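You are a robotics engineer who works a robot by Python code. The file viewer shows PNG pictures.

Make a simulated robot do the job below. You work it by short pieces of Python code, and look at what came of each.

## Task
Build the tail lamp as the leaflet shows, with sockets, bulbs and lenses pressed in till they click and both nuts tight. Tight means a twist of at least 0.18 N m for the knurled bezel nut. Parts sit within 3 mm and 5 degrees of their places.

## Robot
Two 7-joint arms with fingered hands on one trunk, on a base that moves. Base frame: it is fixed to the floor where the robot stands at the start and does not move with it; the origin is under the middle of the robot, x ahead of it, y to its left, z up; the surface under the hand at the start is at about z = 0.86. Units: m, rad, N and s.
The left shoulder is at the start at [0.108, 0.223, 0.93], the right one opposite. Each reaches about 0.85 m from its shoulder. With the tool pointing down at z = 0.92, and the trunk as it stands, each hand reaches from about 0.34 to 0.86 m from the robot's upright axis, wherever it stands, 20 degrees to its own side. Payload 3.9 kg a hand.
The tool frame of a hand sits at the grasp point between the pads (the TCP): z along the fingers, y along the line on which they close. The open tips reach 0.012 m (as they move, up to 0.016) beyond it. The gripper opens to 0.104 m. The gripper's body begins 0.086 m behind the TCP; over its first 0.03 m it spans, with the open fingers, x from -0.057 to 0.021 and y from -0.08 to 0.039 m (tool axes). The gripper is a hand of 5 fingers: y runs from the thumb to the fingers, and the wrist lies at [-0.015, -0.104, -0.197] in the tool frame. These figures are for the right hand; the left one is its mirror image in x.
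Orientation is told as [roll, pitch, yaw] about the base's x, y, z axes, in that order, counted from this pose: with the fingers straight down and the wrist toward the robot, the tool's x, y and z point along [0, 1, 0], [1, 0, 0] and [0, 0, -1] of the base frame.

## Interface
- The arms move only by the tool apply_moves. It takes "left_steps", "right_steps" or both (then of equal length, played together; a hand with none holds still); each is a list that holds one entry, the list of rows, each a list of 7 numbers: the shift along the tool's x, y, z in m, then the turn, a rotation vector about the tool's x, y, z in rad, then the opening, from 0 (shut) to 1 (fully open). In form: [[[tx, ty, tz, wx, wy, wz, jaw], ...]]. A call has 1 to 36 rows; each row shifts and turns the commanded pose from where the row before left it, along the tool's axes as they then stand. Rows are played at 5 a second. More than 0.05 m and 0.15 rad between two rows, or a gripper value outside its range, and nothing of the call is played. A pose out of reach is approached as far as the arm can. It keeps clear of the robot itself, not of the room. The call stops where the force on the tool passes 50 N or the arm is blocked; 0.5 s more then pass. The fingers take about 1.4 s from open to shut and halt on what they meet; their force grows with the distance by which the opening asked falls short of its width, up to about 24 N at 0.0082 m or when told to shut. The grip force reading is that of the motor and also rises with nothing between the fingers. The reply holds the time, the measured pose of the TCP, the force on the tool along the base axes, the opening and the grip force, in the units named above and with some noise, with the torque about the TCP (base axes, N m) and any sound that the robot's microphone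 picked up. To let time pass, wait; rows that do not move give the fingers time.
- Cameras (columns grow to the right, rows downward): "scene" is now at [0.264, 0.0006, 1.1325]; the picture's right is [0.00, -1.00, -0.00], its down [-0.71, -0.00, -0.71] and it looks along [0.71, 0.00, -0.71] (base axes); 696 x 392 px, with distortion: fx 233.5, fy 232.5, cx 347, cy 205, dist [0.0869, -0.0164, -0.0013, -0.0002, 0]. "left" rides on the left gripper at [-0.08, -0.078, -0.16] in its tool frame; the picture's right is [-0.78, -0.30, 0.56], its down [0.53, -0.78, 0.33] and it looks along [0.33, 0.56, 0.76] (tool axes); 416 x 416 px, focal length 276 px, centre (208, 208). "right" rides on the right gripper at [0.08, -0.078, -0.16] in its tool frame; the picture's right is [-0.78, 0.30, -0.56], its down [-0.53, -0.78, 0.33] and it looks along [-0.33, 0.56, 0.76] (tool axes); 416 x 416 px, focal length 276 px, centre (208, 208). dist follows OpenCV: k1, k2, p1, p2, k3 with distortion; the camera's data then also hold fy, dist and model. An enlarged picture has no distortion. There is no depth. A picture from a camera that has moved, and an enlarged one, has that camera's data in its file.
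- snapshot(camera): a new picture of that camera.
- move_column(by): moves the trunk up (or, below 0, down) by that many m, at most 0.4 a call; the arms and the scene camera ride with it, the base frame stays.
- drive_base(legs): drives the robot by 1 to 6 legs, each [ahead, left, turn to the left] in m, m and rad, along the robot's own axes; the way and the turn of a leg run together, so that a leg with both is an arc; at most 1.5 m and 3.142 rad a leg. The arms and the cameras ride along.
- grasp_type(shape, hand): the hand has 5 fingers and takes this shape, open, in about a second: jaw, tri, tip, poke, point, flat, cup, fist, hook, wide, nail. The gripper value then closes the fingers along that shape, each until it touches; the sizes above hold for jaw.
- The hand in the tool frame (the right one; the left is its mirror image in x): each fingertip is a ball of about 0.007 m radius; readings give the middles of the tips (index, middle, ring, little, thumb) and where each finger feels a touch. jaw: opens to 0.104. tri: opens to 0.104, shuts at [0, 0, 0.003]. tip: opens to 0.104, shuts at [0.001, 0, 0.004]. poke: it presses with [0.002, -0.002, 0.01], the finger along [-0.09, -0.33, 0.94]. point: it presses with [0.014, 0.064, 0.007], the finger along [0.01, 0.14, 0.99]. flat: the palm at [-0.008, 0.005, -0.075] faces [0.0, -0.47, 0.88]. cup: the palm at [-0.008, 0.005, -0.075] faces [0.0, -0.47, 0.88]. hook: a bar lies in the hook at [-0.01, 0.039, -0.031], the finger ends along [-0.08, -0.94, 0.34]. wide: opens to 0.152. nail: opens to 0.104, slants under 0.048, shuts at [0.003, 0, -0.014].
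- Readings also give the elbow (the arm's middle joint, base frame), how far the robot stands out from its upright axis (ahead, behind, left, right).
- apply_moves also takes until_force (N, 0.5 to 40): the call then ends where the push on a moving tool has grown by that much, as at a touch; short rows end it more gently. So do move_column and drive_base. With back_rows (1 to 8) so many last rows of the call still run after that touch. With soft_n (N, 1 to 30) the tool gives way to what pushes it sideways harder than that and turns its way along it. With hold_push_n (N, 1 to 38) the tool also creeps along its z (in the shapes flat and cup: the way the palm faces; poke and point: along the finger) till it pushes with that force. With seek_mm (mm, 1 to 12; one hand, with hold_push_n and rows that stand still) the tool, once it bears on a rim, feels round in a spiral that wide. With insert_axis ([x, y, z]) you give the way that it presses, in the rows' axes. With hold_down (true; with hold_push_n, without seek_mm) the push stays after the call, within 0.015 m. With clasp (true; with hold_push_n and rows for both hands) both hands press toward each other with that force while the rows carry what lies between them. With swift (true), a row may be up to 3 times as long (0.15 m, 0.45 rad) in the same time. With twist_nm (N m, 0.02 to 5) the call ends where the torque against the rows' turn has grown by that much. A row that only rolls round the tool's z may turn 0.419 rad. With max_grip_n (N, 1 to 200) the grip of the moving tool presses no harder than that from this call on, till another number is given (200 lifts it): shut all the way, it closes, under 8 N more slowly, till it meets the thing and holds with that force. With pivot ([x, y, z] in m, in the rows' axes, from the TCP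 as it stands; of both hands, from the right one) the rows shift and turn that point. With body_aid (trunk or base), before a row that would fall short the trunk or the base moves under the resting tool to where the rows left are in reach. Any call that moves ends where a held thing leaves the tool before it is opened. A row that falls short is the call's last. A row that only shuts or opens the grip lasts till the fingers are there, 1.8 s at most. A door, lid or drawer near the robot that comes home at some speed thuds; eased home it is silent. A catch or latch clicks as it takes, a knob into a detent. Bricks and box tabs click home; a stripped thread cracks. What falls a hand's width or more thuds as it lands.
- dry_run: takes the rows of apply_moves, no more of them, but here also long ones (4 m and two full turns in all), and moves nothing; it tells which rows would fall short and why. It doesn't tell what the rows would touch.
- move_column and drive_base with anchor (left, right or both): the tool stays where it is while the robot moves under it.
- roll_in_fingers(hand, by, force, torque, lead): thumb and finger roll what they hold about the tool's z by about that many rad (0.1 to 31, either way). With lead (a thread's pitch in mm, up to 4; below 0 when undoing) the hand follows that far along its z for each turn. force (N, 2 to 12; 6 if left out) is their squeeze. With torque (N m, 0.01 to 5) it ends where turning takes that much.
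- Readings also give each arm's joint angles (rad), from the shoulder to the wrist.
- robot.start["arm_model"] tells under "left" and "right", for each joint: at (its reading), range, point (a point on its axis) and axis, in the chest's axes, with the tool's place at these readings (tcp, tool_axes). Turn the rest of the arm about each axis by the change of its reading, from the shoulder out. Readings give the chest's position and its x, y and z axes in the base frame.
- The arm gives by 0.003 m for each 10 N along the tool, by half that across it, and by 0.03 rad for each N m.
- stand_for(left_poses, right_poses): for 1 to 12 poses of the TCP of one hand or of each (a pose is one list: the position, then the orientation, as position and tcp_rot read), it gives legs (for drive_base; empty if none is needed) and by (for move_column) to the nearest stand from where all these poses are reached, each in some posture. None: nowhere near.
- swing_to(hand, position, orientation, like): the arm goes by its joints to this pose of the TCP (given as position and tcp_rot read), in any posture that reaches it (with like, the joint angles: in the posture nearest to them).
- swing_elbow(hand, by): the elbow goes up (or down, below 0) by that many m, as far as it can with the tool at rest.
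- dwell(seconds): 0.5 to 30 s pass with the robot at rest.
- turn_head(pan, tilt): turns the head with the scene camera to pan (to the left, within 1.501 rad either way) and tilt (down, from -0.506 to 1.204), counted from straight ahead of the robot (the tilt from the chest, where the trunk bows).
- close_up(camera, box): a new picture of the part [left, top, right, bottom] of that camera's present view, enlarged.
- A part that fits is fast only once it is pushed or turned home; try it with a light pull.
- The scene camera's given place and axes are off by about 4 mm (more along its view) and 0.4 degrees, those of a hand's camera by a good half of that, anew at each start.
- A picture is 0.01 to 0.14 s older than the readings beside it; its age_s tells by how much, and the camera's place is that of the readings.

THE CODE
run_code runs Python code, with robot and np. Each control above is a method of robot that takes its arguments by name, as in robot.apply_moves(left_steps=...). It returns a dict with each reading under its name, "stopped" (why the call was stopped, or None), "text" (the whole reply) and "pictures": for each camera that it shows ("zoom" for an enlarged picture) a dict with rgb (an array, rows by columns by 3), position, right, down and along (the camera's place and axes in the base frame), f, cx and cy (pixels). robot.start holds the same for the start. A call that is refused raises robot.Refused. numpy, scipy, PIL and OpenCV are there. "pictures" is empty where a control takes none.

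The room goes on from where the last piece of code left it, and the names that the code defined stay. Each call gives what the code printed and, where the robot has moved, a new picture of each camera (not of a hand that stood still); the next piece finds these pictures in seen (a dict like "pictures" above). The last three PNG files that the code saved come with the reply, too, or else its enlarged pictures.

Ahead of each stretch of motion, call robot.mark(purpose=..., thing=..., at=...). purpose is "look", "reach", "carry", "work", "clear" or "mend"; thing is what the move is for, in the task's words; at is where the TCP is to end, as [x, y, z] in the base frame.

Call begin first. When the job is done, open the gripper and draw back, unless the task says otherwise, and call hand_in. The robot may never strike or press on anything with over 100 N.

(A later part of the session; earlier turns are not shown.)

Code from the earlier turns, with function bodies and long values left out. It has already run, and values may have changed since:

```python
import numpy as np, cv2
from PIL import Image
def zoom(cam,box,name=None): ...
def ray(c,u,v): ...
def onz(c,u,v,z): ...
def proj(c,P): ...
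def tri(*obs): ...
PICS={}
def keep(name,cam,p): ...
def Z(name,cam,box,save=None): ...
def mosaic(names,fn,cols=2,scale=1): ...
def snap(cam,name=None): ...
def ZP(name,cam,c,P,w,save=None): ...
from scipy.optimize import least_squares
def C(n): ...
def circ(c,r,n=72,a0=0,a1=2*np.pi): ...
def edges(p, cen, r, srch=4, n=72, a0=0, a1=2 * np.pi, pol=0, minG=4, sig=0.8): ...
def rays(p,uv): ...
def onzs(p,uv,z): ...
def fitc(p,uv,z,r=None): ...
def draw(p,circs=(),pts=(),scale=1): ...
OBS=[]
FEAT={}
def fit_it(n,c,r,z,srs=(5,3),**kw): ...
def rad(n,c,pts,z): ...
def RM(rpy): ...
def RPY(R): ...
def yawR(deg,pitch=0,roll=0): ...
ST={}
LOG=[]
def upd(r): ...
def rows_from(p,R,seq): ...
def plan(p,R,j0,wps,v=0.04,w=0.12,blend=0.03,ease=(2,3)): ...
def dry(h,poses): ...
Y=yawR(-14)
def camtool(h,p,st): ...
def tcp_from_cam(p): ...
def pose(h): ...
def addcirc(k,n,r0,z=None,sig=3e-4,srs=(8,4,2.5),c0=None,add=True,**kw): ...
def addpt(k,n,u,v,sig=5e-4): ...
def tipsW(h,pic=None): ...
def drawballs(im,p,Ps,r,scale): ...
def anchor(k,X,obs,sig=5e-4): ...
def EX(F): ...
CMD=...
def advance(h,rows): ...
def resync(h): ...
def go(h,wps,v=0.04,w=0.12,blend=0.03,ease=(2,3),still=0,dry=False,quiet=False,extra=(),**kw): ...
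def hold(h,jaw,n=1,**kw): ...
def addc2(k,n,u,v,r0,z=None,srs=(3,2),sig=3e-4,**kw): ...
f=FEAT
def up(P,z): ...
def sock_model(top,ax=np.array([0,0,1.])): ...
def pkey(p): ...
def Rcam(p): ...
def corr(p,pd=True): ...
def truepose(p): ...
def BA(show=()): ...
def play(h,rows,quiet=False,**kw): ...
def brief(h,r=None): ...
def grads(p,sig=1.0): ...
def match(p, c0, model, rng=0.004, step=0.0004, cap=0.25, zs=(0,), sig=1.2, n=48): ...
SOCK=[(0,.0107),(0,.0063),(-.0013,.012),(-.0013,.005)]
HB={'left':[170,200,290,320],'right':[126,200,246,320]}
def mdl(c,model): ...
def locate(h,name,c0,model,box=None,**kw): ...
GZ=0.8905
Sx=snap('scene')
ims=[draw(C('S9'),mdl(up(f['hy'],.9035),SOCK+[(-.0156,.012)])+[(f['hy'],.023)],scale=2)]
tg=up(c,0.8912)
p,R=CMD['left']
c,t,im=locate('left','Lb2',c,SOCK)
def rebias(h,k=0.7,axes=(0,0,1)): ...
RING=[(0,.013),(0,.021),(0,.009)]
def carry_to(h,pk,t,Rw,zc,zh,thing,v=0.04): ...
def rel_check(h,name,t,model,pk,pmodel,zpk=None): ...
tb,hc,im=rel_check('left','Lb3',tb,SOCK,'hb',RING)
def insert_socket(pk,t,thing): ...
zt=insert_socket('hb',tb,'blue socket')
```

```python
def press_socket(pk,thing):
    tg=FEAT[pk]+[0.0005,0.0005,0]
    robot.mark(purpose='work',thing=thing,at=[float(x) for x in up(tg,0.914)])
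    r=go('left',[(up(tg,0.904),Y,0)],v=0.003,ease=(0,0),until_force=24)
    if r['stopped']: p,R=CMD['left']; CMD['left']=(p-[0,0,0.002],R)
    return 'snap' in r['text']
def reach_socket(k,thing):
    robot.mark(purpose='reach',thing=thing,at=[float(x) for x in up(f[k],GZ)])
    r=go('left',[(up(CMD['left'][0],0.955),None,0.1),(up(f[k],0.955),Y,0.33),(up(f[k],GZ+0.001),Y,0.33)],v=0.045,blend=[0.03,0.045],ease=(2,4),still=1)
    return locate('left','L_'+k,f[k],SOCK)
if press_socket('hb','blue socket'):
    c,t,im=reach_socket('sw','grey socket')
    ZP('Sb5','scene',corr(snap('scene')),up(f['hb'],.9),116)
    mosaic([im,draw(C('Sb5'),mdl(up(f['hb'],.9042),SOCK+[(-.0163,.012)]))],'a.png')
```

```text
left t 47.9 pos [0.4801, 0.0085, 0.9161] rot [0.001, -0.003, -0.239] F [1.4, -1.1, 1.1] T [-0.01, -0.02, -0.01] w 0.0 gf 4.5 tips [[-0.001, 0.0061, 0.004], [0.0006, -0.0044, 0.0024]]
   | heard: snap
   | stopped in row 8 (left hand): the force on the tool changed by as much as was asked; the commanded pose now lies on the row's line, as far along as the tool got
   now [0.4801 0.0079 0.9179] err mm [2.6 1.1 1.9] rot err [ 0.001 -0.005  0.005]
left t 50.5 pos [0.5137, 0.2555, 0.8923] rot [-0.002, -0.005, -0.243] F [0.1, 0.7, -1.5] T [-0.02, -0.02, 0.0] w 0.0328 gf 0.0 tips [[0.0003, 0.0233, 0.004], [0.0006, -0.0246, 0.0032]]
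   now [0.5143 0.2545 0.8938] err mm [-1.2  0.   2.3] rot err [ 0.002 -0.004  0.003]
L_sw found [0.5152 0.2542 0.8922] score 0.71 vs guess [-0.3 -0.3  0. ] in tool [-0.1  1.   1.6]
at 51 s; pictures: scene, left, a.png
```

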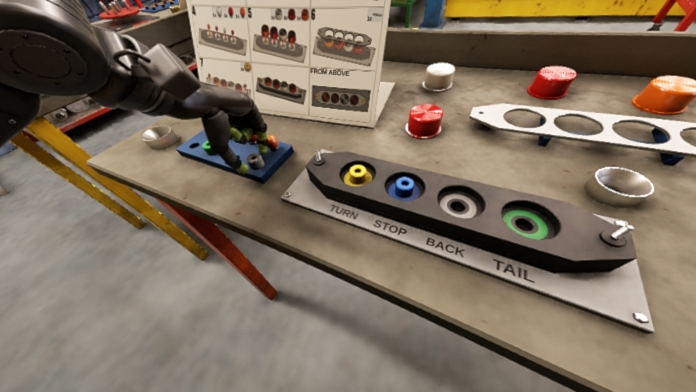

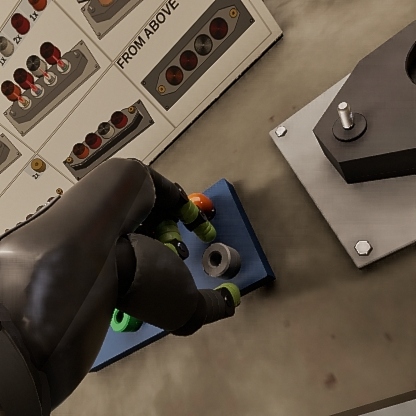

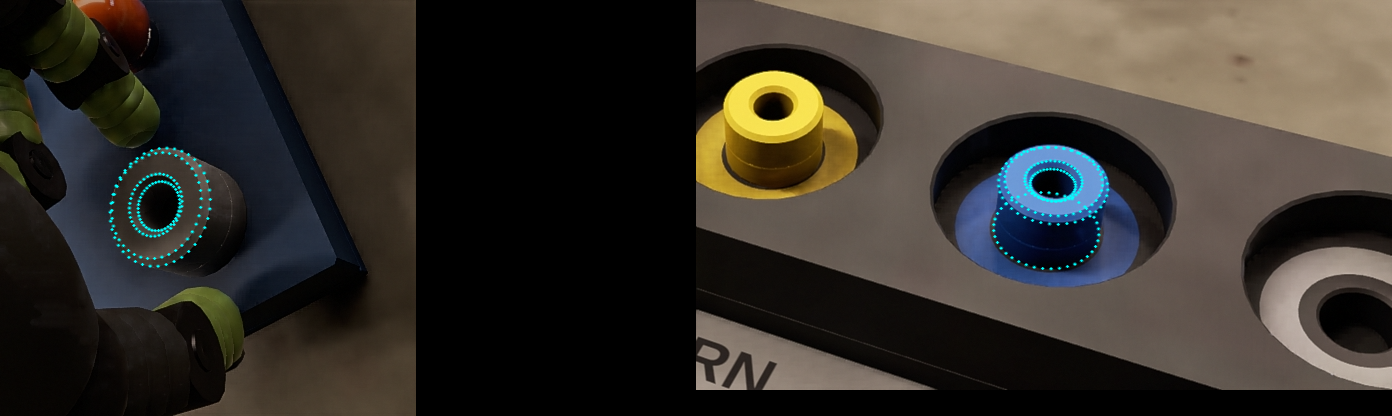

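```python
Z('Lw_st','left',[300,85,400,185]);Z('Lw_b2','left',[320,205,410,295])
rebias('left',0.7,(0.5,0,1))
def grip_socket(c,name):
    p,R=CMD['left']; r=play('left',rows_from(p,R,[(up(c,0.890),Y,0.30)])+[[0,0,0,0,0,0,0.0]],max_grip_n=6)
    return locate('left',name,c,SOCK)
c,t,im=grip_socket(c,'Lw2')
ok=0.017<ST['left_grip_width']<0.026 and abs(t[0])<0.003
if ok:
    carry_to('left','hw',t,Y,0.968,0.924+t[2],'grey socket')
    t,hc,im2=rel_check('left','Lw3',t,SOCK,'hw',RING)
    ZP('Sw3','scene',corr(snap('scene')),up(f['hw'],.9),116); mosaic([im2,'Sw3'],'a.png')
```

```text
rebias [-0.5  0.   1.1]
left t 52.0 pos [0.5156, 0.2556, 0.8914] rot [0.0, -0.005, -0.243] F [0.4, -0.1, 0.6] T [0.0, -0.01, -0.05] w 0.0168 gf 6.1 tips [[0.0, 0.0156, 0.0043], [0.0005, -0.0164, 0.0031]]
   | left_touch: [[-0.0001, 0.0107, 0.0036], -, -, -, [0.0, -0.0113, 0.003]]
   now [0.5164 0.2552 0.8916] err mm [1.2 1.  1.6] rot err [-0.    -0.004  0.003]
Lw2 found [0.5172 0.2552 0.8922] score 0.67 vs guess [2. 1. 0.] in tool [ 0.2  0.8 -0.6]
at 52 s; pictures: scene, left, 162_zoom.png, 163_zoom.png, 167_zoom.png
```

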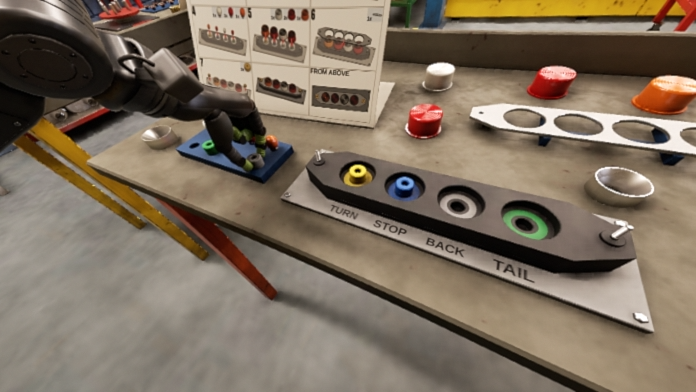

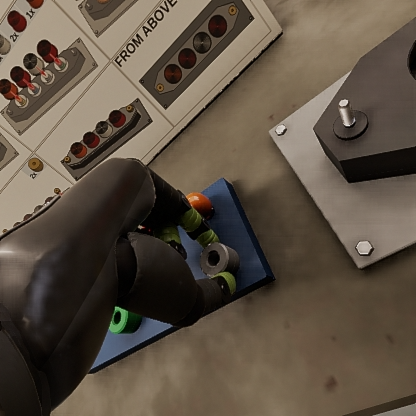

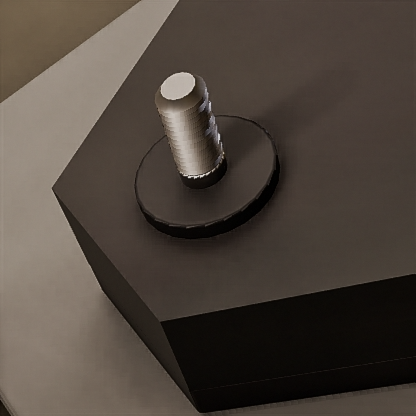

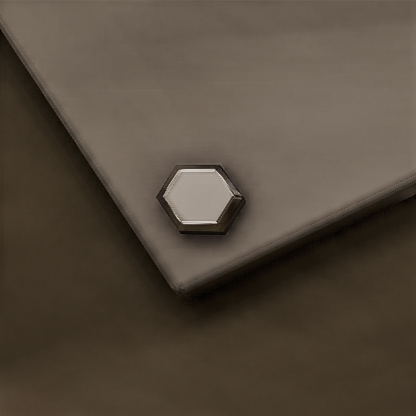

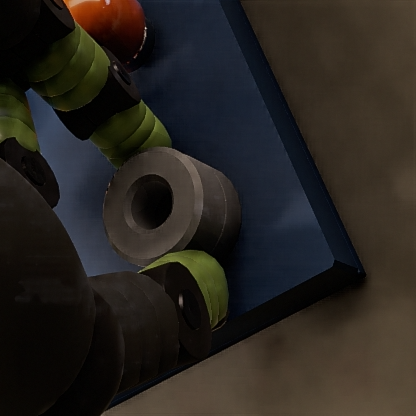

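```python
addpt('studL','Lw_st',177,86,3e-4);addpt('c0','Lw_st',52,187,4e-4);addpt('c2','Lw_st',162,321,4e-4);addpt('b2','Lw_b2',197,197,4e-4)
rebias('left',0.5,(0,0,1))
t=np.array([-0.0002,0.0004,-0.0013])
carry_to('left','hw',t,Y,0.968,0.924+t[2],'grey socket')
t,hc,im2=rel_check('left','Lw3',t,SOCK,'hw',RING)
ZP('Sw3','scene',corr(snap('scene')),up(f['hw'],.9),116); mosaic([im2,'Sw3'],'a.png')
```

```text
rebias [0.  0.  0.8]
left t 55.8 pos [0.4594, -0.0603, 0.922] rot [0.0, -0.005, -0.243] F [-0.5, -0.8, 0.1] T [-0.01, 0.0, -0.03] w 0.0164 gf 6.1 tips [[0.0, 0.0156, 0.0043], [0.0005, -0.0164, 0.0031]]
   | left_touch: [[0.0004, 0.0122, 0.0037], -, -, -, [-0.0007, -0.0104, 0.0031]]
   now [ 0.4603 -0.061   0.9234] err mm [ 0.5 -0.1  0.7] rot err [ 0.001 -0.003  0.002]
part [ 0.4607 -0.0612  0.9247] 0.72 in tool [-0.1  0.5 -1.3] | place [ 0.4594 -0.0606  0.8879] 0.62 vs map [-0.7  0.6  0. ] | part-place [ 1.3 -0.6 36.8]
at 56 s; pictures: scene, left, a.png
```

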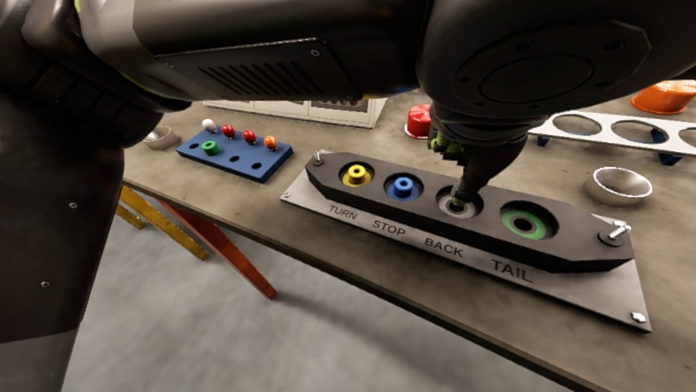

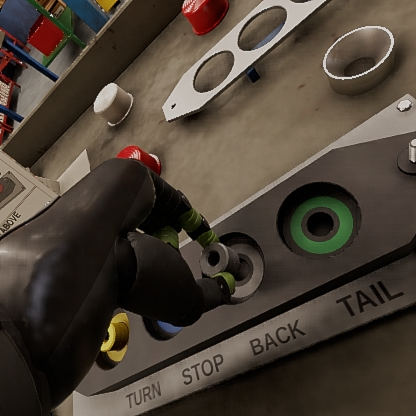

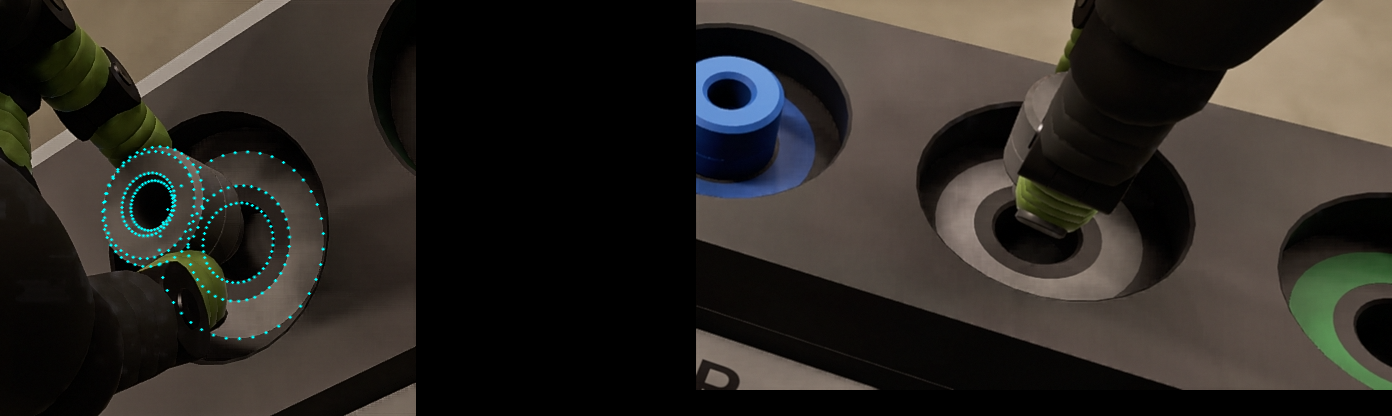

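```python
Z('Lw_refl','left',[310,10,410,110]);Z('Lw_g','left',[265,170,375,280]);Z('Lw_bz','left',[155,20,265,130]);Z('Lw_b3','left',[346,85,416,155])
zt=insert_socket('hw',t,'grey socket')
if zt<0.9125:
    hold('left',0.28,quiet=True)
    r=go('left',[(up(f['hw'],0.925),Y,0.28)],v=0.012,ease=(0,0),extra=[[0,0,0,0,0,0,0.0]])
Z('Lw4','left',HB['left']); ZP('Sw4','scene',corr(snap('scene')),up(f['hw'],.9),116); mosaic(['Lw4','Sw4'],'a.png')
```

```text
left t 57.6 pos [0.461, -0.0603, 0.9089] rot [0.0, -0.003, -0.243] F [0.6, -0.4, 0.0] T [0.02, 0.02, -0.03] w 0.0173 gf 5.5 tips [[0.0, 0.0156, 0.0043], [0.0005, -0.0164, 0.0031]]
   | left_touch: [[0.0003, 0.0111, 0.0038], -, -, -, [-0.0002, -0.0112, 0.0043]]
   | stopped in row 5 (left hand): the force on the tool changed by as much as was asked; the commanded pose now lies on the row's line, as far along as the tool got
   now [ 0.4607 -0.0601  0.9084] err mm [ 1.   1.  -0.5] rot err [ 0.004 -0.003  0.003]
socket top z 0.9102
left t 61.7 pos [0.4597, -0.0603, 0.9236] rot [0.0, -0.005, -0.243] F [0.6, -0.8, 0.0] T [0.04, 0.01, -0.03] w 0.0 gf 5.8 tips [[-0.0016, 0.0025, 0.0041], [0.0002, -0.0072, 0.0025]]
   now [ 0.4609 -0.0605  0.9243] err mm [ 0.8  0.7 -0.7] rot err [ 0.003 -0.004  0.002]
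at 62 s; pictures: scene, left, a.png
```

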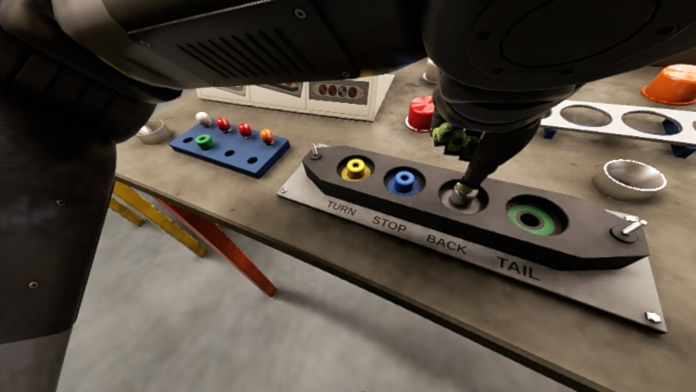

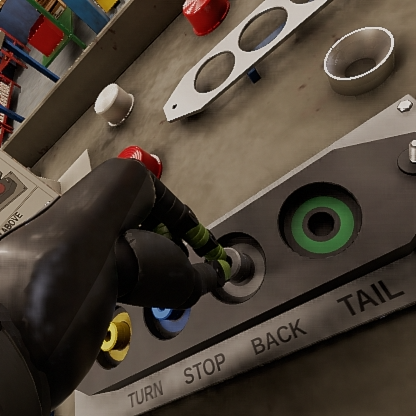

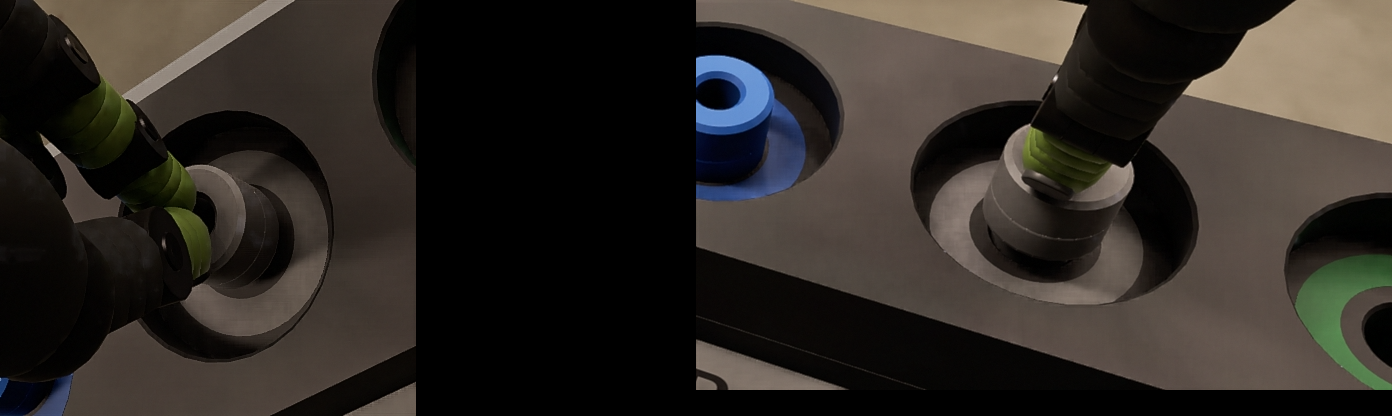

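```python
def press_socket(pk,thing):
    tg=FEAT[pk]+[0.0005,0.0005,0]
    robot.mark(purpose='work',thing=thing,at=[float(x) for x in up(tg,0.914)])
    r=go('left',[(up(tg,0.904),Y,0)],v=0.003,ease=(0,0),until_force=24)
    return 'snap' in r['text']
if press_socket('hw','grey socket'):
    c,t,im=reach_socket('sg','green socket')
    ZP('Sw5','scene',corr(snap('scene')),up(f['hw'],.9),116)
    mosaic([im,draw(C('Sw5'),mdl(up(f['hw'],.9042),SOCK+[(-.0163,.012)]))],'a.png')
```

```text
left t 64.0 pos [0.4622, -0.062, 0.917] rot [-0.004, -0.006, -0.24] F [1.1, 0.6, 1.3] T [0.0, -0.01, 0.02] w 0.0 gf 6.2 tips [[-0.0029, 0.0028, 0.0043], [0.0009, -0.0062, 0.0027]]
   | heard: snap
   | stopped in row 8 (left hand): the force on the tool changed by as much as was asked; the commanded pose now lies on the row's line, as far along as the tool got
   now [ 0.4611 -0.0614  0.917 ] err mm [ 0.9 -0.4  0. ] rot err [ 0.    -0.003  0.004]
left t 68.3 pos [0.5401, 0.3531, 0.8918] rot [-0.003, -0.001, -0.241] F [-0.4, 0.1, -0.4] T [0.01, -0.05, 0.02] w 0.0335 gf 0.1 tips [[-0.0008, 0.024, 0.0045], [0.0007, -0.0252, 0.0037]]
   now [0.5422 0.3522 0.8918] err mm [2.  0.7 0.3] rot err [-0.001  0.002  0.001]
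L_sg found [0.5414 0.3513 0.8922] score 0.72 vs guess [ 1.2 -0.2  0. ] in tool [-1.  -0.6 -0.4]
at 68 s; pictures: scene, left, a.png
```

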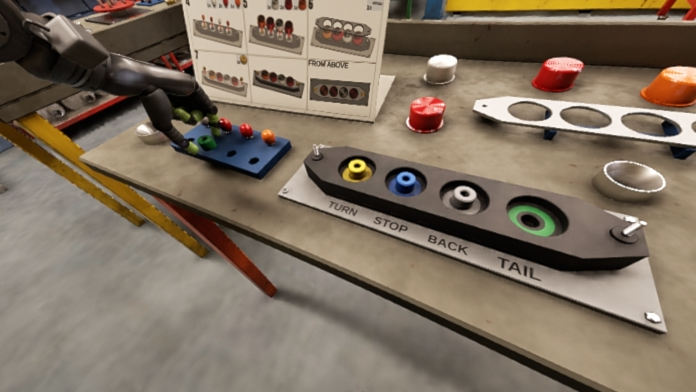

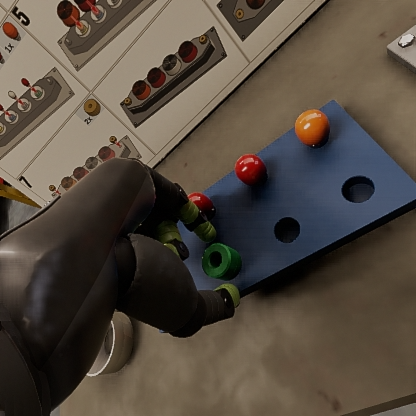

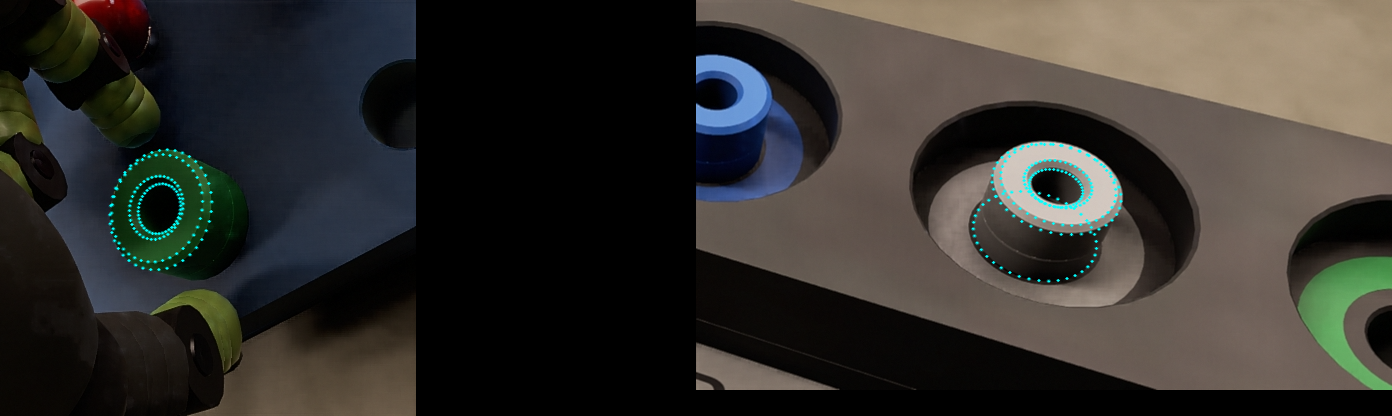

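```python
rebias('left',0.5,(1,1,1))
c,t,im=grip_socket(f['sg'],'Lg2')
Image.fromarray(im).save('a.png')
for yw in(-14,-35):
    Yg=yawR(yw)
    go('left',[(up(CMD['left'][0],0.965),None,0),(up(f['hg'],0.958),Yg,0),(up(f['hg'],0.905),Yg,0)],dry=True)
for l in LOG[-5:]: print(l['time'],l['chest position'],l['left_joint angles'],l['left_elbow'],l['right_position'])
```

```text
rebias [0.5 0.6 0.2]
left t 69.9 pos [0.5401, 0.3509, 0.889] rot [-0.003, -0.002, -0.241] F [0.8, 0.0, 0.1] T [0.0, -0.02, 0.01] w 0.0189 gf 6.0 tips [[0.0006, 0.0152, 0.0043], [-0.0001, -0.0187, 0.0027]]
   | left_touch: [[0.0004, 0.0108, 0.005], -, -, -, [-0.0004, -0.012, 0.0022]]
   now [0.5399 0.3513 0.8899] err mm [-0.3 -0.2 -0.1] rot err [-0.001  0.001  0.001]
Lg2 found [0.5396 0.3525 0.8922] score 0.68 vs guess [-0.6  1.   0. ] in tool [ 1.1 -0.6 -2.4]
18 rows: every row is in reach
left fingertips at the last pose, as now bent (base frame): [[0.457, -0.133, 0.901], [0.441, -0.119, 0.957], [0.442, -0.103, 0.965], [0.443, -0.092, 0.971], [0.425, -0.125, 0.902]]
18 rows: every row is in reach
left fingertips at the last pose, as now bent (base frame): [[0.455, -0.138, 0.901], [0.444, -0.12, 0.957], [0.451, -0.105, 0.965], [0.456, -0.095, 0.971], [0.428, -0.119, 0.902]]
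59.4 [0.0694, -0.0002, 0.9519] [2.29, 0.222, -1.365, 1.939, 1.367, -1.651, 1.475] [0.4043, 0.2739, 1.0601] [0.4726, -0.1749, 1.1855]
61.7 [0.0723, -0.001, 0.9421] [2.335, 0.216, -1.321, 1.904, 1.41, -1.684, 1.447] [0.4047, 0.2767, 1.0605] [0.4725, -0.1749, 1.1855]
64.0 [0.0726, -0.001, 0.9418] [2.32, 0.215, -1.325, 1.913, 1.393, -1.682, 1.456] [0.4039, 0.2718, 1.058] [0.473, -0.1747, 1.1855]
68.3 [0.0709, 0.0008, 0.9432] [2.035, 1.297, -1.171, 1.871, 1.536, -1.435, 0.347] [0.2118, 0.5325, 0.9509] [0.4731, -0.173, 1.1852]
69.9 [0.0708, 0.0008, 0.9432] [2.03, 1.299, -1.173, 1.88, 1.532, -1.429, 0.353] [0.2151, 0.5338, 0.9486] [0.4729, -0.1731, 1.1853]
at 70 s; pictures: scene, left, a.png
```

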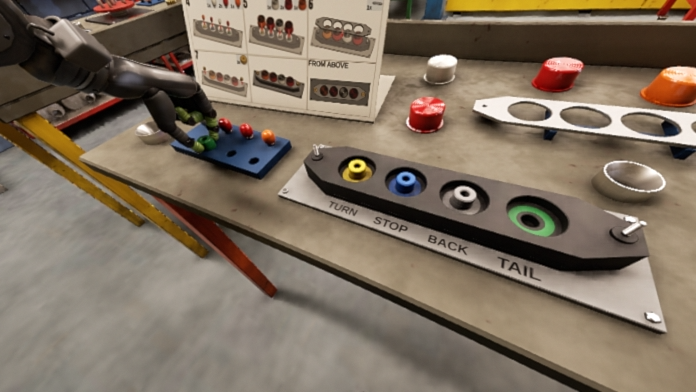

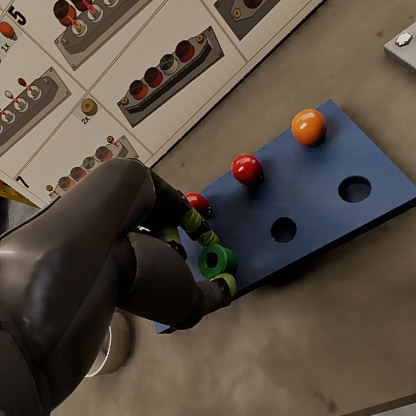

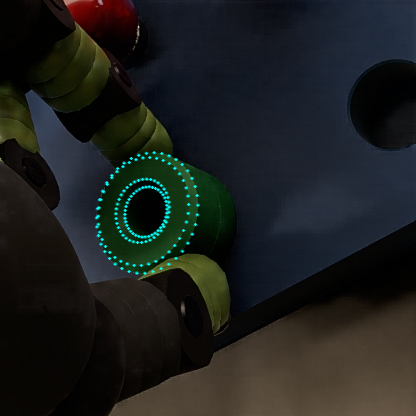

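```python
Y14=yawR(-14); Y=yawR(-35)
t=np.array([0.0006,-0.0008,-0.0024])
off=Y@t; off[2]=0; tg=f['hg']-off
robot.mark(purpose='carry',thing='green socket',at=[float(x) for x in up(tg,0.907)])
go('left',[(up(CMD['left'][0],0.968),Y14,0),(up(f['hy'],0.965),None,0),(up(tg,0.952),Y,0),(up(tg,0.9215),Y,0)],v=0.04,blend=[0.045,0.03,0.025],ease=(3,4),still=1)
t,hc,im2=rel_check('left','Lg3',t,SOCK,'hg',RING)
ZP('Sg3','scene',corr(snap('scene')),up(f['hg'],.9),140); mosaic([im2,'Sg3'],'a.png')
```

```text
left t 74.8 pos [0.4419, -0.1301, 0.9217] rot [-0.002, -0.001, -0.608] F [-0.8, -0.2, 1.1] T [-0.01, -0.03, 0.03] w 0.0186 gf 6.6 tips [[0.0, 0.0163, 0.0045], [0.0011, -0.0166, 0.0028]]
   | left_touch: [[-0.0003, 0.0113, 0.0051], -, -, -, [0.0008, -0.0123, 0.0034]]
   now [ 0.4429 -0.1307  0.9207] err mm [-0.1 -0.7 -0.8] rot err [ 0.001 -0.001  0.003]
part [ 0.4438 -0.1296  0.9231] 0.73 in tool [ 1.4  0.1 -2.4] | place [ 0.4419 -0.129   0.8879] 0.59 vs map [-0.9  0.1  0. ] | part-place [ 2.  -0.6 35.2]
at 75 s; pictures: scene, left, a.png
```

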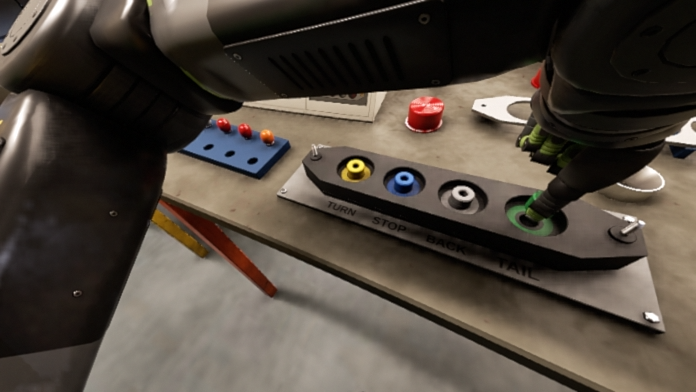

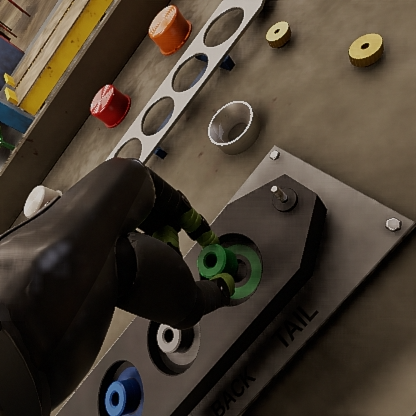

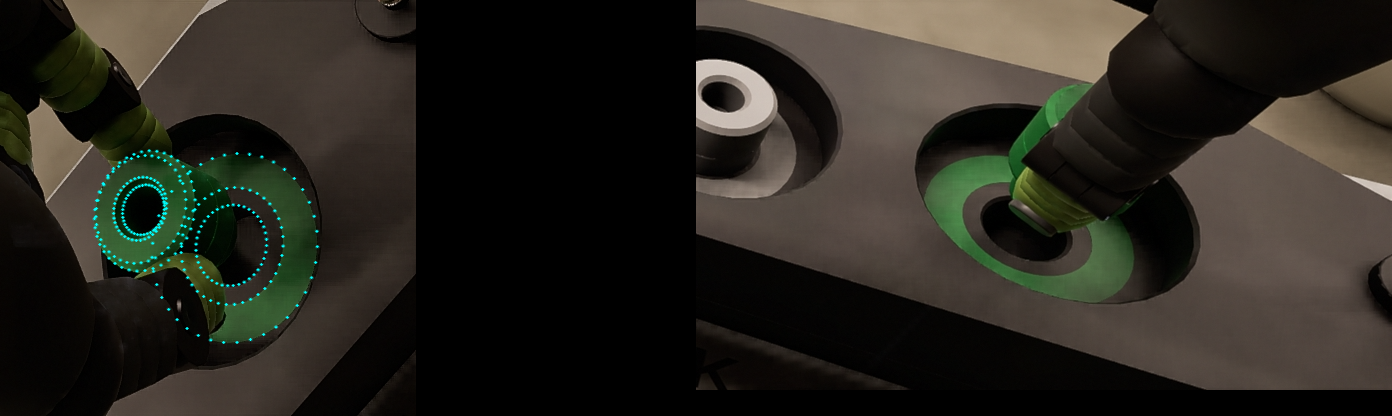

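```python
Z('Lg_refl','left',[190,85,275,170]);Z('Lg_n1','left',[245,0,315,70]);Z('Lg_n2','left',[330,15,400,85]);Z('Lg_st','left',[245,140,335,230]);Z('Lg_b4','left',[346,190,416,260]);Z('Lg_bz','left',[135,0,275,140]);Z('Lg_or','left',[135,0,205,70]);Z('Lg_red','left',[75,70,145,140])
zt=insert_socket('hg',t,'green socket')
if zt<0.9125:
    hold('left',0.28,quiet=True)
    r=go('left',[(up(f['hg'],0.925),Y,0.28)],v=0.012,ease=(0,0),extra=[[0,0,0,0,0,0,0.0]])
Z('Lg4','left',HB['left']); ZP('Sg4','scene',corr(snap('scene')),up(f['hg'],.9),140); mosaic(['Lg4','Sg4'],'a.png')
mosaic(['Lg_refl','Lg_n1','Lg_n2','Lg_st','Lg_b4','Lg_bz','Lg_or','Lg_red','Lw_refl'],'b.png',3)
```

```text
left t 76.6 pos [0.4426, -0.1305, 0.9071] rot [-0.002, 0.001, -0.608] F [-0.8, 0.1, 0.5] T [0.03, 0.01, 0.02] w 0.0187 gf 6.0 tips [[0.0004, 0.0157, 0.0042], [0.0001, -0.0187, 0.0025]]
   | left_touch: [[0.0003, 0.0111, 0.004], -, -, -, [0.0003, -0.0132, 0.0043]]
   | stopped in row 5 (left hand): the force on the tool changed by as much as was asked; the commanded pose now lies on the row's line, as far along as the tool got
   now [ 0.4426 -0.1323  0.9074] err mm [ 0.7 -2.1  0.3] rot err [ 0.002 -0.     0.001]
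socket top z 0.9095
left t 80.6 pos [0.4438, -0.1286, 0.9255] rot [-0.002, -0.001, -0.608] F [0.9, 0.4, 0.8] T [-0.01, -0.02, 0.01] w 0.0 gf 5.5 tips [[-0.0006, 0.0048, 0.004], [0.0001, -0.007, 0.003]]
   now [ 0.4419 -0.1304  0.9265] err mm [-0.9 -1.3  1.5] rot err [ 0.001 -0.001  0.001]
at 81 s; pictures: scene, left, a.png, b.png
```

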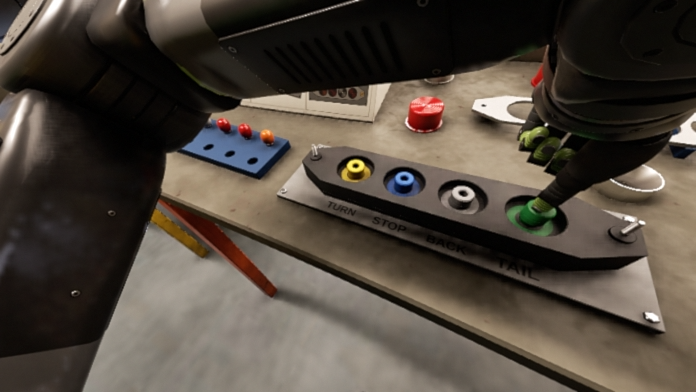

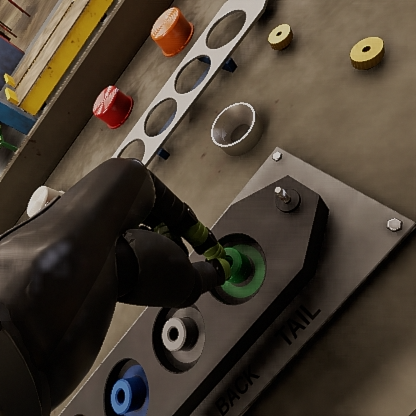

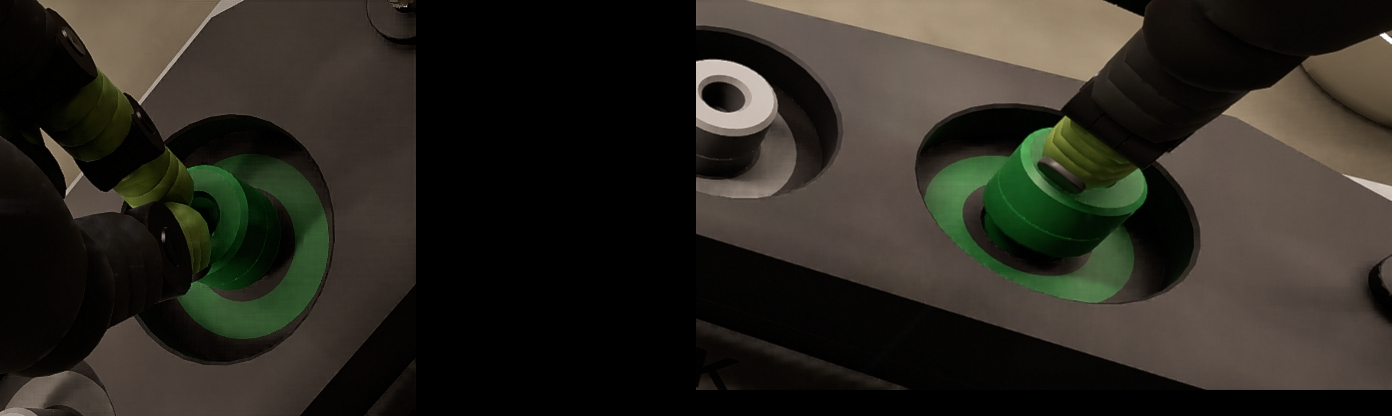

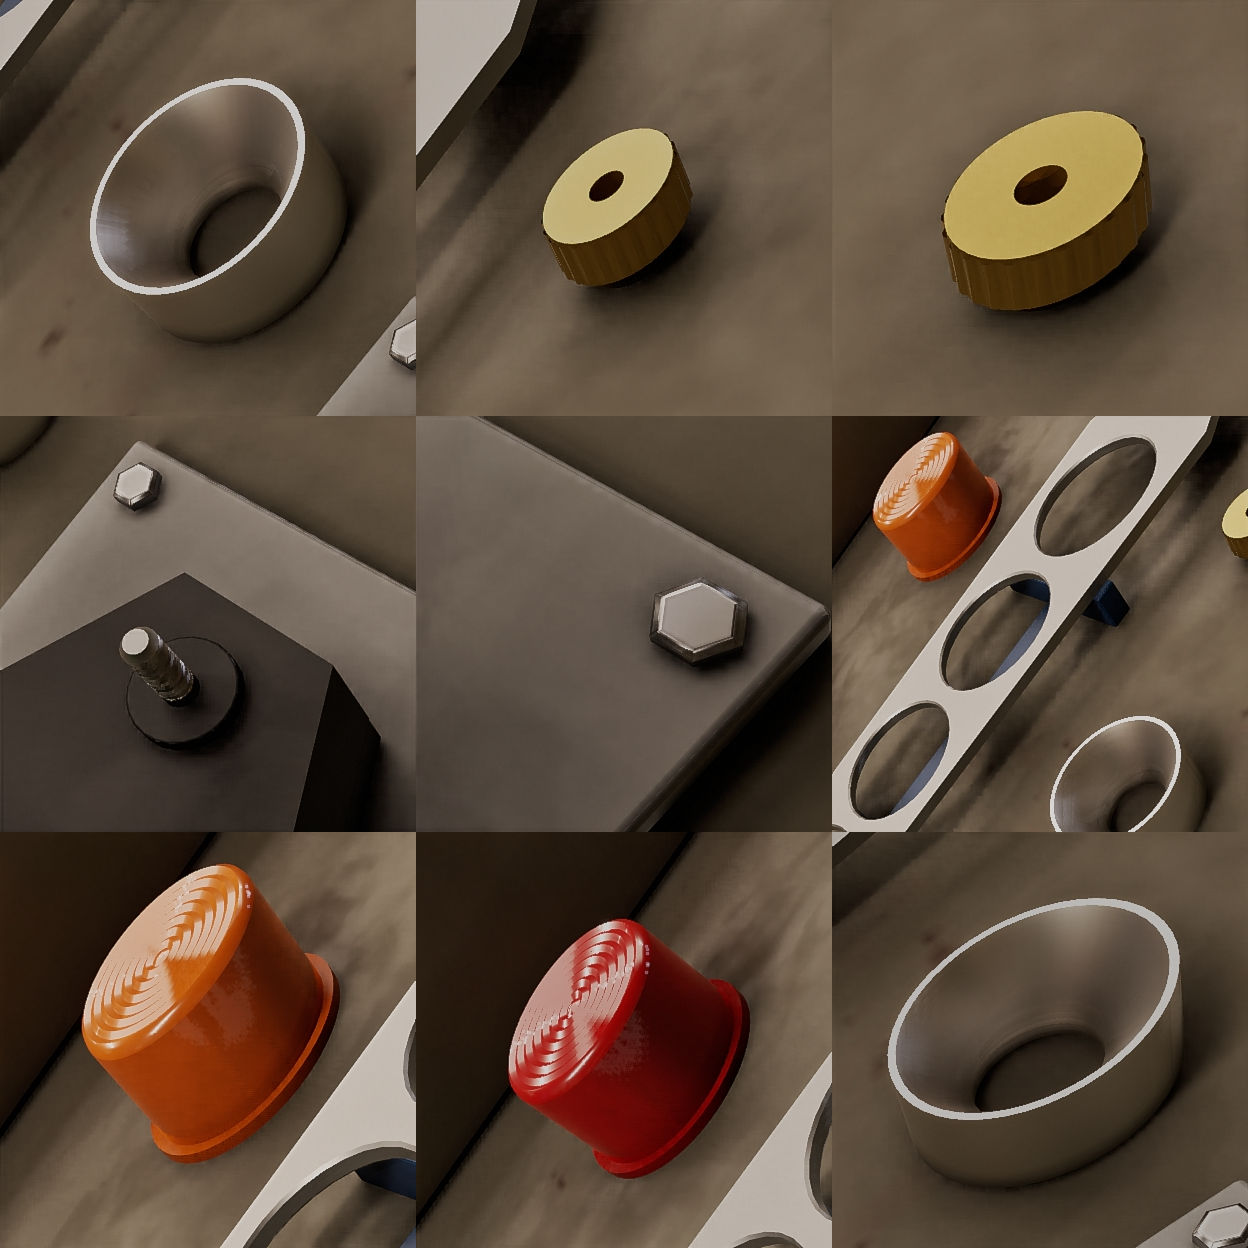

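```python
print(press_socket('hg','green socket'))
addpt('studR','Lg_st',135,642-416,3e-4);addpt('b3','Lg_st',135,484-416,4e-4);addpt('c4','Lg_st',184,572-416,4e-4);addpt('c5','Lg_st',333,666-416,4e-4);addpt('b4','Lg_b4',697-416,616-416,4e-4)
addcirc('hg','Lw_g',.013,pol=1)
addcirc('hg','Lg3',.021,pol=-1,a0=np.radians(150),a1=np.radians(330))
addcirc('hw','Lw3',.013,pol=1,a0=np.radians(170),a1=np.radians(330))
for k,obs in {'n1':[('Lg_n1',606-416,185),('ZR_b',466,92),('ZR_stud',675,502-390)],'n2':[('Lg_n2',1040-832,185),('ZR_b',593,279)],
 'lo':[('Lg_or',162,958-832),('ZR_c',437,111),('Lg_bz',913-832,478-416)],'lr2':[('Lg_red',573-416,1008-832),('ZR_c',232,92),('R0_bz',1135-832,478-416)],
 'lr1':[('L4_red',996-832,164),('ZR_a',302,243)],'lw':[('L4_wh',174,578-416),('ZR_a',332,72)],
 'bzL':[('L4_bz',516-416,540-416),('ZR_a',546,214),('ZR_c',72,209),('R0_bz',892-832,492-416)]}.items():
    for n,u,v in obs: addpt(k,n,u,v,5e-4)
BA(['hy','hb','hw','hg','studL','studR','n1','n2','lo','lr1','lr2','lw','bzL','bo','br1','br2','bw','c1','b1'])
print(tri((C('Lg_refl'),197,186),(C('Lw_refl'),202,177),(C('R0_r'),207,203),(C('ZR_b'),201,157),(C('S1_h3'),558,57)))
print(tri((C('ZL_tray'),100,113),(C('S1_t'),63,137),(C('S2_t'),139,213)))
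```

```text
left t 83.0 pos [0.4426, -0.1296, 0.9179] rot [-0.001, -0.005, -0.609] F [-0.1, 0.0, 2.0] T [0.02, 0.03, 0.01] w 0.0 gf 5.9 tips [[-0.0028, 0.0032, 0.004], [0.0001, -0.007, 0.003]]
   | heard: snap
   | stopped in row 8 (left hand): the force on the tool changed by as much as was asked; the commanded pose now lies on the row's line, as far along as the tool got
   now [ 0.4445 -0.1301  0.9168] err mm [ 1.6 -1.2 -1.1] rot err [-0.003 -0.004  0.001]
True
hg Lw_g 72 [ 0.4422 -0.1288  0.8879] r 0.01301 res 2e-05 d [-0.5  0.3  0. ]
hg Lg3 72 [ 0.4419 -0.1289  0.8879] r 0.02093 res 3e-05 d [-0.9  0.2  0. ]
hw Lw3 72 [ 0.4595 -0.0607  0.8879] r 0.013 res 2e-05 d [-0.6  0.5  0. ]
b1 [0.5722 0.1532 0.8703] [0.8 0.7 0.9]
bo [0.5617 0.2425 0.8906] [0.9 0.7 1.1]
br1 [0.5734 0.2905 0.8911] [1.  0.9 1.1]
br2 [0.5863 0.3394 0.8906] [1.2 1.2 1.2]
bw [0.5984 0.3873 0.891 ] [1.3 1.3 1.3]
bzL [ 0.694  -0.1158  0.8807] [1.7 0.7 1.3]
c1 [0.541  0.0978 0.8999] [1.  0.8 0.8]
hb [0.4772 0.0067 0.8881] [0.4 0.4 0.7]
hg [ 0.4425 -0.129   0.8881] [0.4 0.4 0.7]
hw [ 0.4598 -0.0612  0.8881] [0.4 0.4 0.7]
hy [0.4945 0.0745 0.8881] [0.4 0.5 0.7]
lo [ 0.7599 -0.3976  0.8921] [13.2  8.3  6.2]
lr1 [ 0.668  -0.0192  0.8954] [3.3 0.7 2.2]
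lr2 [ 0.8072 -0.249   0.8947] [2.9 1.3 1.7]
lw [ 0.8424 -0.0466  0.8952] [6.5 0.9 2.8]
n1 [ 0.2425 -0.0565  1.1413] [2.9 3.7 3.4]
n2 [ 0.4396 -0.3464  0.8745] [3.  4.8 4.6]
studL [0.5105 0.1374 0.9215] [0.5 0.6 0.8]
studR [ 0.4263 -0.192   0.9215] [0.5 0.5 0.8]
{'scene': array([ 2.8, -0.7, -2. , -5.2, -9.7,  5.8]), 'left': array([-0.1,  0.5,  1. ,  7. , -0.4,  0.8]), 'right': array([-1.3, -0.7, -1.6,  0.8, -0.8,  0.6])}
rms mm 1.82 worst [('n1', 'Lg_n1', 20.9), ('c2', 'ZL_h', 0.9), ('trayB', 'L0_t', 0.9), ('c1', 'L0_h', 0.9), ('c1', 'ZL_h', 0.6)]
(array([ 0.5308, -0.2529,  0.8825]), [0.4, 1.1, 0.4, 1.0, 0.3])
(array([0.5648, 0.4819, 0.8865]), [0.3, 0.4, 0.2])
at 83 s; pictures: scene, left
```

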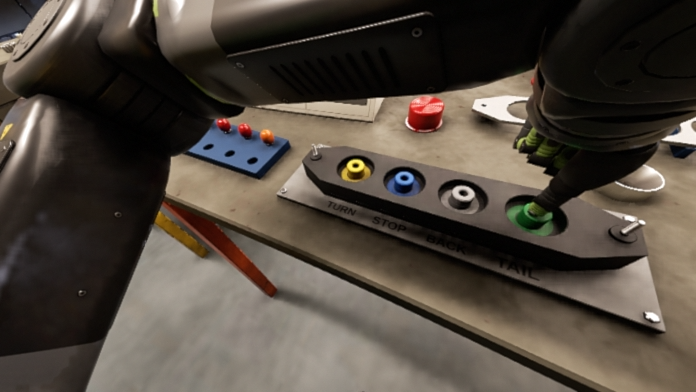

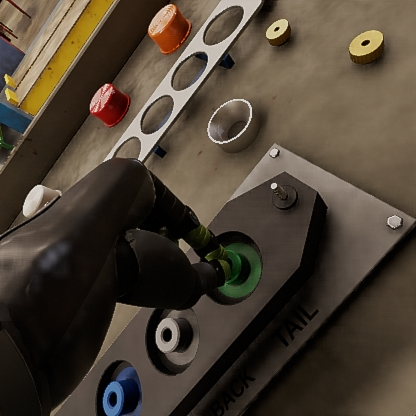

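```python
OBS[:]=[o for o in OBS if not(o[0]=='n1' and o[1]=='ZR_stud')]; addpt('n2','ZR_stud',675,112); FEAT.pop('n1')
FEAT['r1']=np.array([0.5308,-0.2529,0.8825]); FEAT['r2']=np.array([0.563,0.480,0.8825])
for n in ('Lg_refl','Lw_refl','R0_r','ZR_b','S1_h3'):
    c,s=match(C(n),FEAT['r1'],[(0,.0245),(0,.023)],rng=.003); addcirc('r1',n,.0245,c0=c,pol=-1,srs=(5,3))
for n in ('ZL_tray','S1_t','S2_t','L1_r'):
    c,s=match(C(n),FEAT['r2'],[(0,.0245),(0,.023)],rng=.006); print(n,c,s); addpt('r2',n,*proj(C(n),c)[0])
BA(['r1','r2','n1','n2','lo','lr1','lr2','lw'])
r1=FEAT['r1'];r2=FEAT['r2']
REF=[(0,.0245),(0,.023),(-.021,.0245),(-.021,.013),(-.018,.013)]
mosaic([draw(C(n),mdl(r1,REF)) for n in('Lg_refl','Lw_refl','R0_r')]+[draw(C('L1_r'),mdl(r2,REF))],'a.png',2,1.6)
mosaic([draw(C('ZR_b'),mdl(r1,REF)),draw(C('ZL_tray'),mdl(r2,REF))],'b.png',2)
```

```text
r1 Lg_refl 25 [ 0.5322 -0.253   0.8825] r 0.02569 res 2e-05 d [ 1.4 -0.1  0. ]
Traceback (most recent call last):
  File "code50", line 5, in <module>
    c,s=match(C(n),FEAT['r1'],[(0,.0245),(0,.023)],rng=.003); addcirc('r1',n,.0245,c0=c,pol=-1,srs=(5,3))
                                                              ~~~~~~~^^^^^^^^^^^^^^^^^^^^^^^^^^^^^^^^^^^^
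  File "code21", line 9, in addcirc
    e=edges(p,c,r0,sr,**kw); c,r,m=fitc(p,e,c[2],r0 if i<len(srs)-1 else None)
                                   ~~~~^^^^^^^^^^^^^^^^^^^^^^^^^^^^^^^^^^^^^^^
  File "code12", line 48, in fitc
    s=least_squares(lambda k:np.linalg.norm(X-k[:2],axis=1)-r,c,loss='cauchy',f_scale=2e-4)
ValueError: Initial guess is outside of provided bounds
at 83 s; pictures: none, as the robot has not moved
```

```python
def rimfit(n,c,z,thr=170,rlo=.021,rhi=.029):
    p=C(n); g=p['rgb'].min(2); v,u=np.nonzero(g>thr); uv=np.stack([u,v],1).astype(float)
    X=onzs(p,uv,z); c=np.array(c)
    for lo,hi in((rlo,rhi),(.0235,.027),(.024,.0265)):
        d=np.linalg.norm((X-c)[:,:2],axis=1); m=(d>lo)&(d<hi)
        s=least_squares(lambda k:np.linalg.norm(X[m,:2]-k[:2],axis=1)-k[2],[c[0],c[1],.025],loss='cauchy',f_scale=6e-4); c=np.array([*s.x[:2],z])
    print(n,c,s.x[2].round(5),m.sum()); return c
for n,thr in (('Lg_refl',175),('Lw_refl',170),('R0_r',230),('ZR_b',240),('S1_h3',240)):
    c=rimfit(n,[.5322,-.253,0],.8825,thr); addpt('r1',n,*proj(C(n),c)[0],4e-4)
for n in ('ZL_tray','S1_t','S2_t','L1_r'):
    c,s=match(C(n),FEAT['r2'],[(0,.0257),(0,.0245)],rng=.007); print(n,c,s); addpt('r2',n,*proj(C(n),c)[0])
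BA(['r1','r2','n1','n2','lo','lr1','lr2','lw'])
r1=FEAT['r1'];r2=FEAT['r2']
REF=[(0,.0257),(0,.0243),(-.021,.0257),(-.021,.013),(-.018,.013)]
mosaic([draw(C(n),mdl(r1,REF)) for n in('Lg_refl','Lw_refl','R0_r')]+[draw(C('L1_r'),mdl(r2,REF))],'a.png',2,1.6)
mosaic([draw(C('ZR_b'),mdl(r1,REF)),draw(C('ZL_tray'),mdl(r2,REF))],'b.png',2)
```

```text
Lg_refl [ 0.5318 -0.2528  0.8825] 0.02515 4007
Lw_refl [ 0.5325 -0.2534  0.8825] 0.02527 5364
R0_r [ 0.5318 -0.2531  0.8825] 0.02515 2126
ZR_b [ 0.5319 -0.2528  0.8825] 0.02514 1253
S1_h3 [ 0.532  -0.2526  0.8825] 0.02514 832
ZL_tray [0.5703 0.4874 0.8825] 0.5038073285600033
S1_t [0.5704 0.4874 0.8825] 0.4624435243180464
S2_t [0.5703 0.4874 0.8825] 0.560667743487314
L1_r [0.5626 0.4748 0.8825] 0.49422688017347366
lo [ 0.7635 -0.3998  0.8901] [12.5  7.8  5.9]
lr1 [ 0.6681 -0.0192  0.8953] [3.3 0.7 2.2]
lr2 [ 0.8079 -0.2491  0.8943] [2.7 1.2 1.6]
lw [ 0.843  -0.0466  0.8948] [6.4 0.9 2.8]
n1 [ 0.5445 -0.3755  0.8717] [10.1 10.7  9.4]
n2 [ 0.4394 -0.3464  0.8748] [2.6 4.1 3.9]
r1 [ 0.5322 -0.2531  0.8822] [0.9 0.8 1. ]
r2 [0.5541 0.4629 0.8953] [1.9 2.7 1.6]
{'scene': array([ 2.7, -0.5, -2. , -4.9, -9.5,  5.7]), 'left': array([-0.2, -0.1,  0.6,  4.9, -0.5,  1.7]), 'right': array([-1.2, -0.8, -1.8,  0.9, -0.9,  0.3])}
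rms mm 0.33 worst [('r2', 'ZL_tray', 1.9), ('r2', 'L1_r', 1.2), ('trayB', 'L0_t', 1.0), ('c2', 'ZL_h', 0.9), ('c1', 'L0_h', 0.8)]
at 83 s; pictures: a.png, b.png
```

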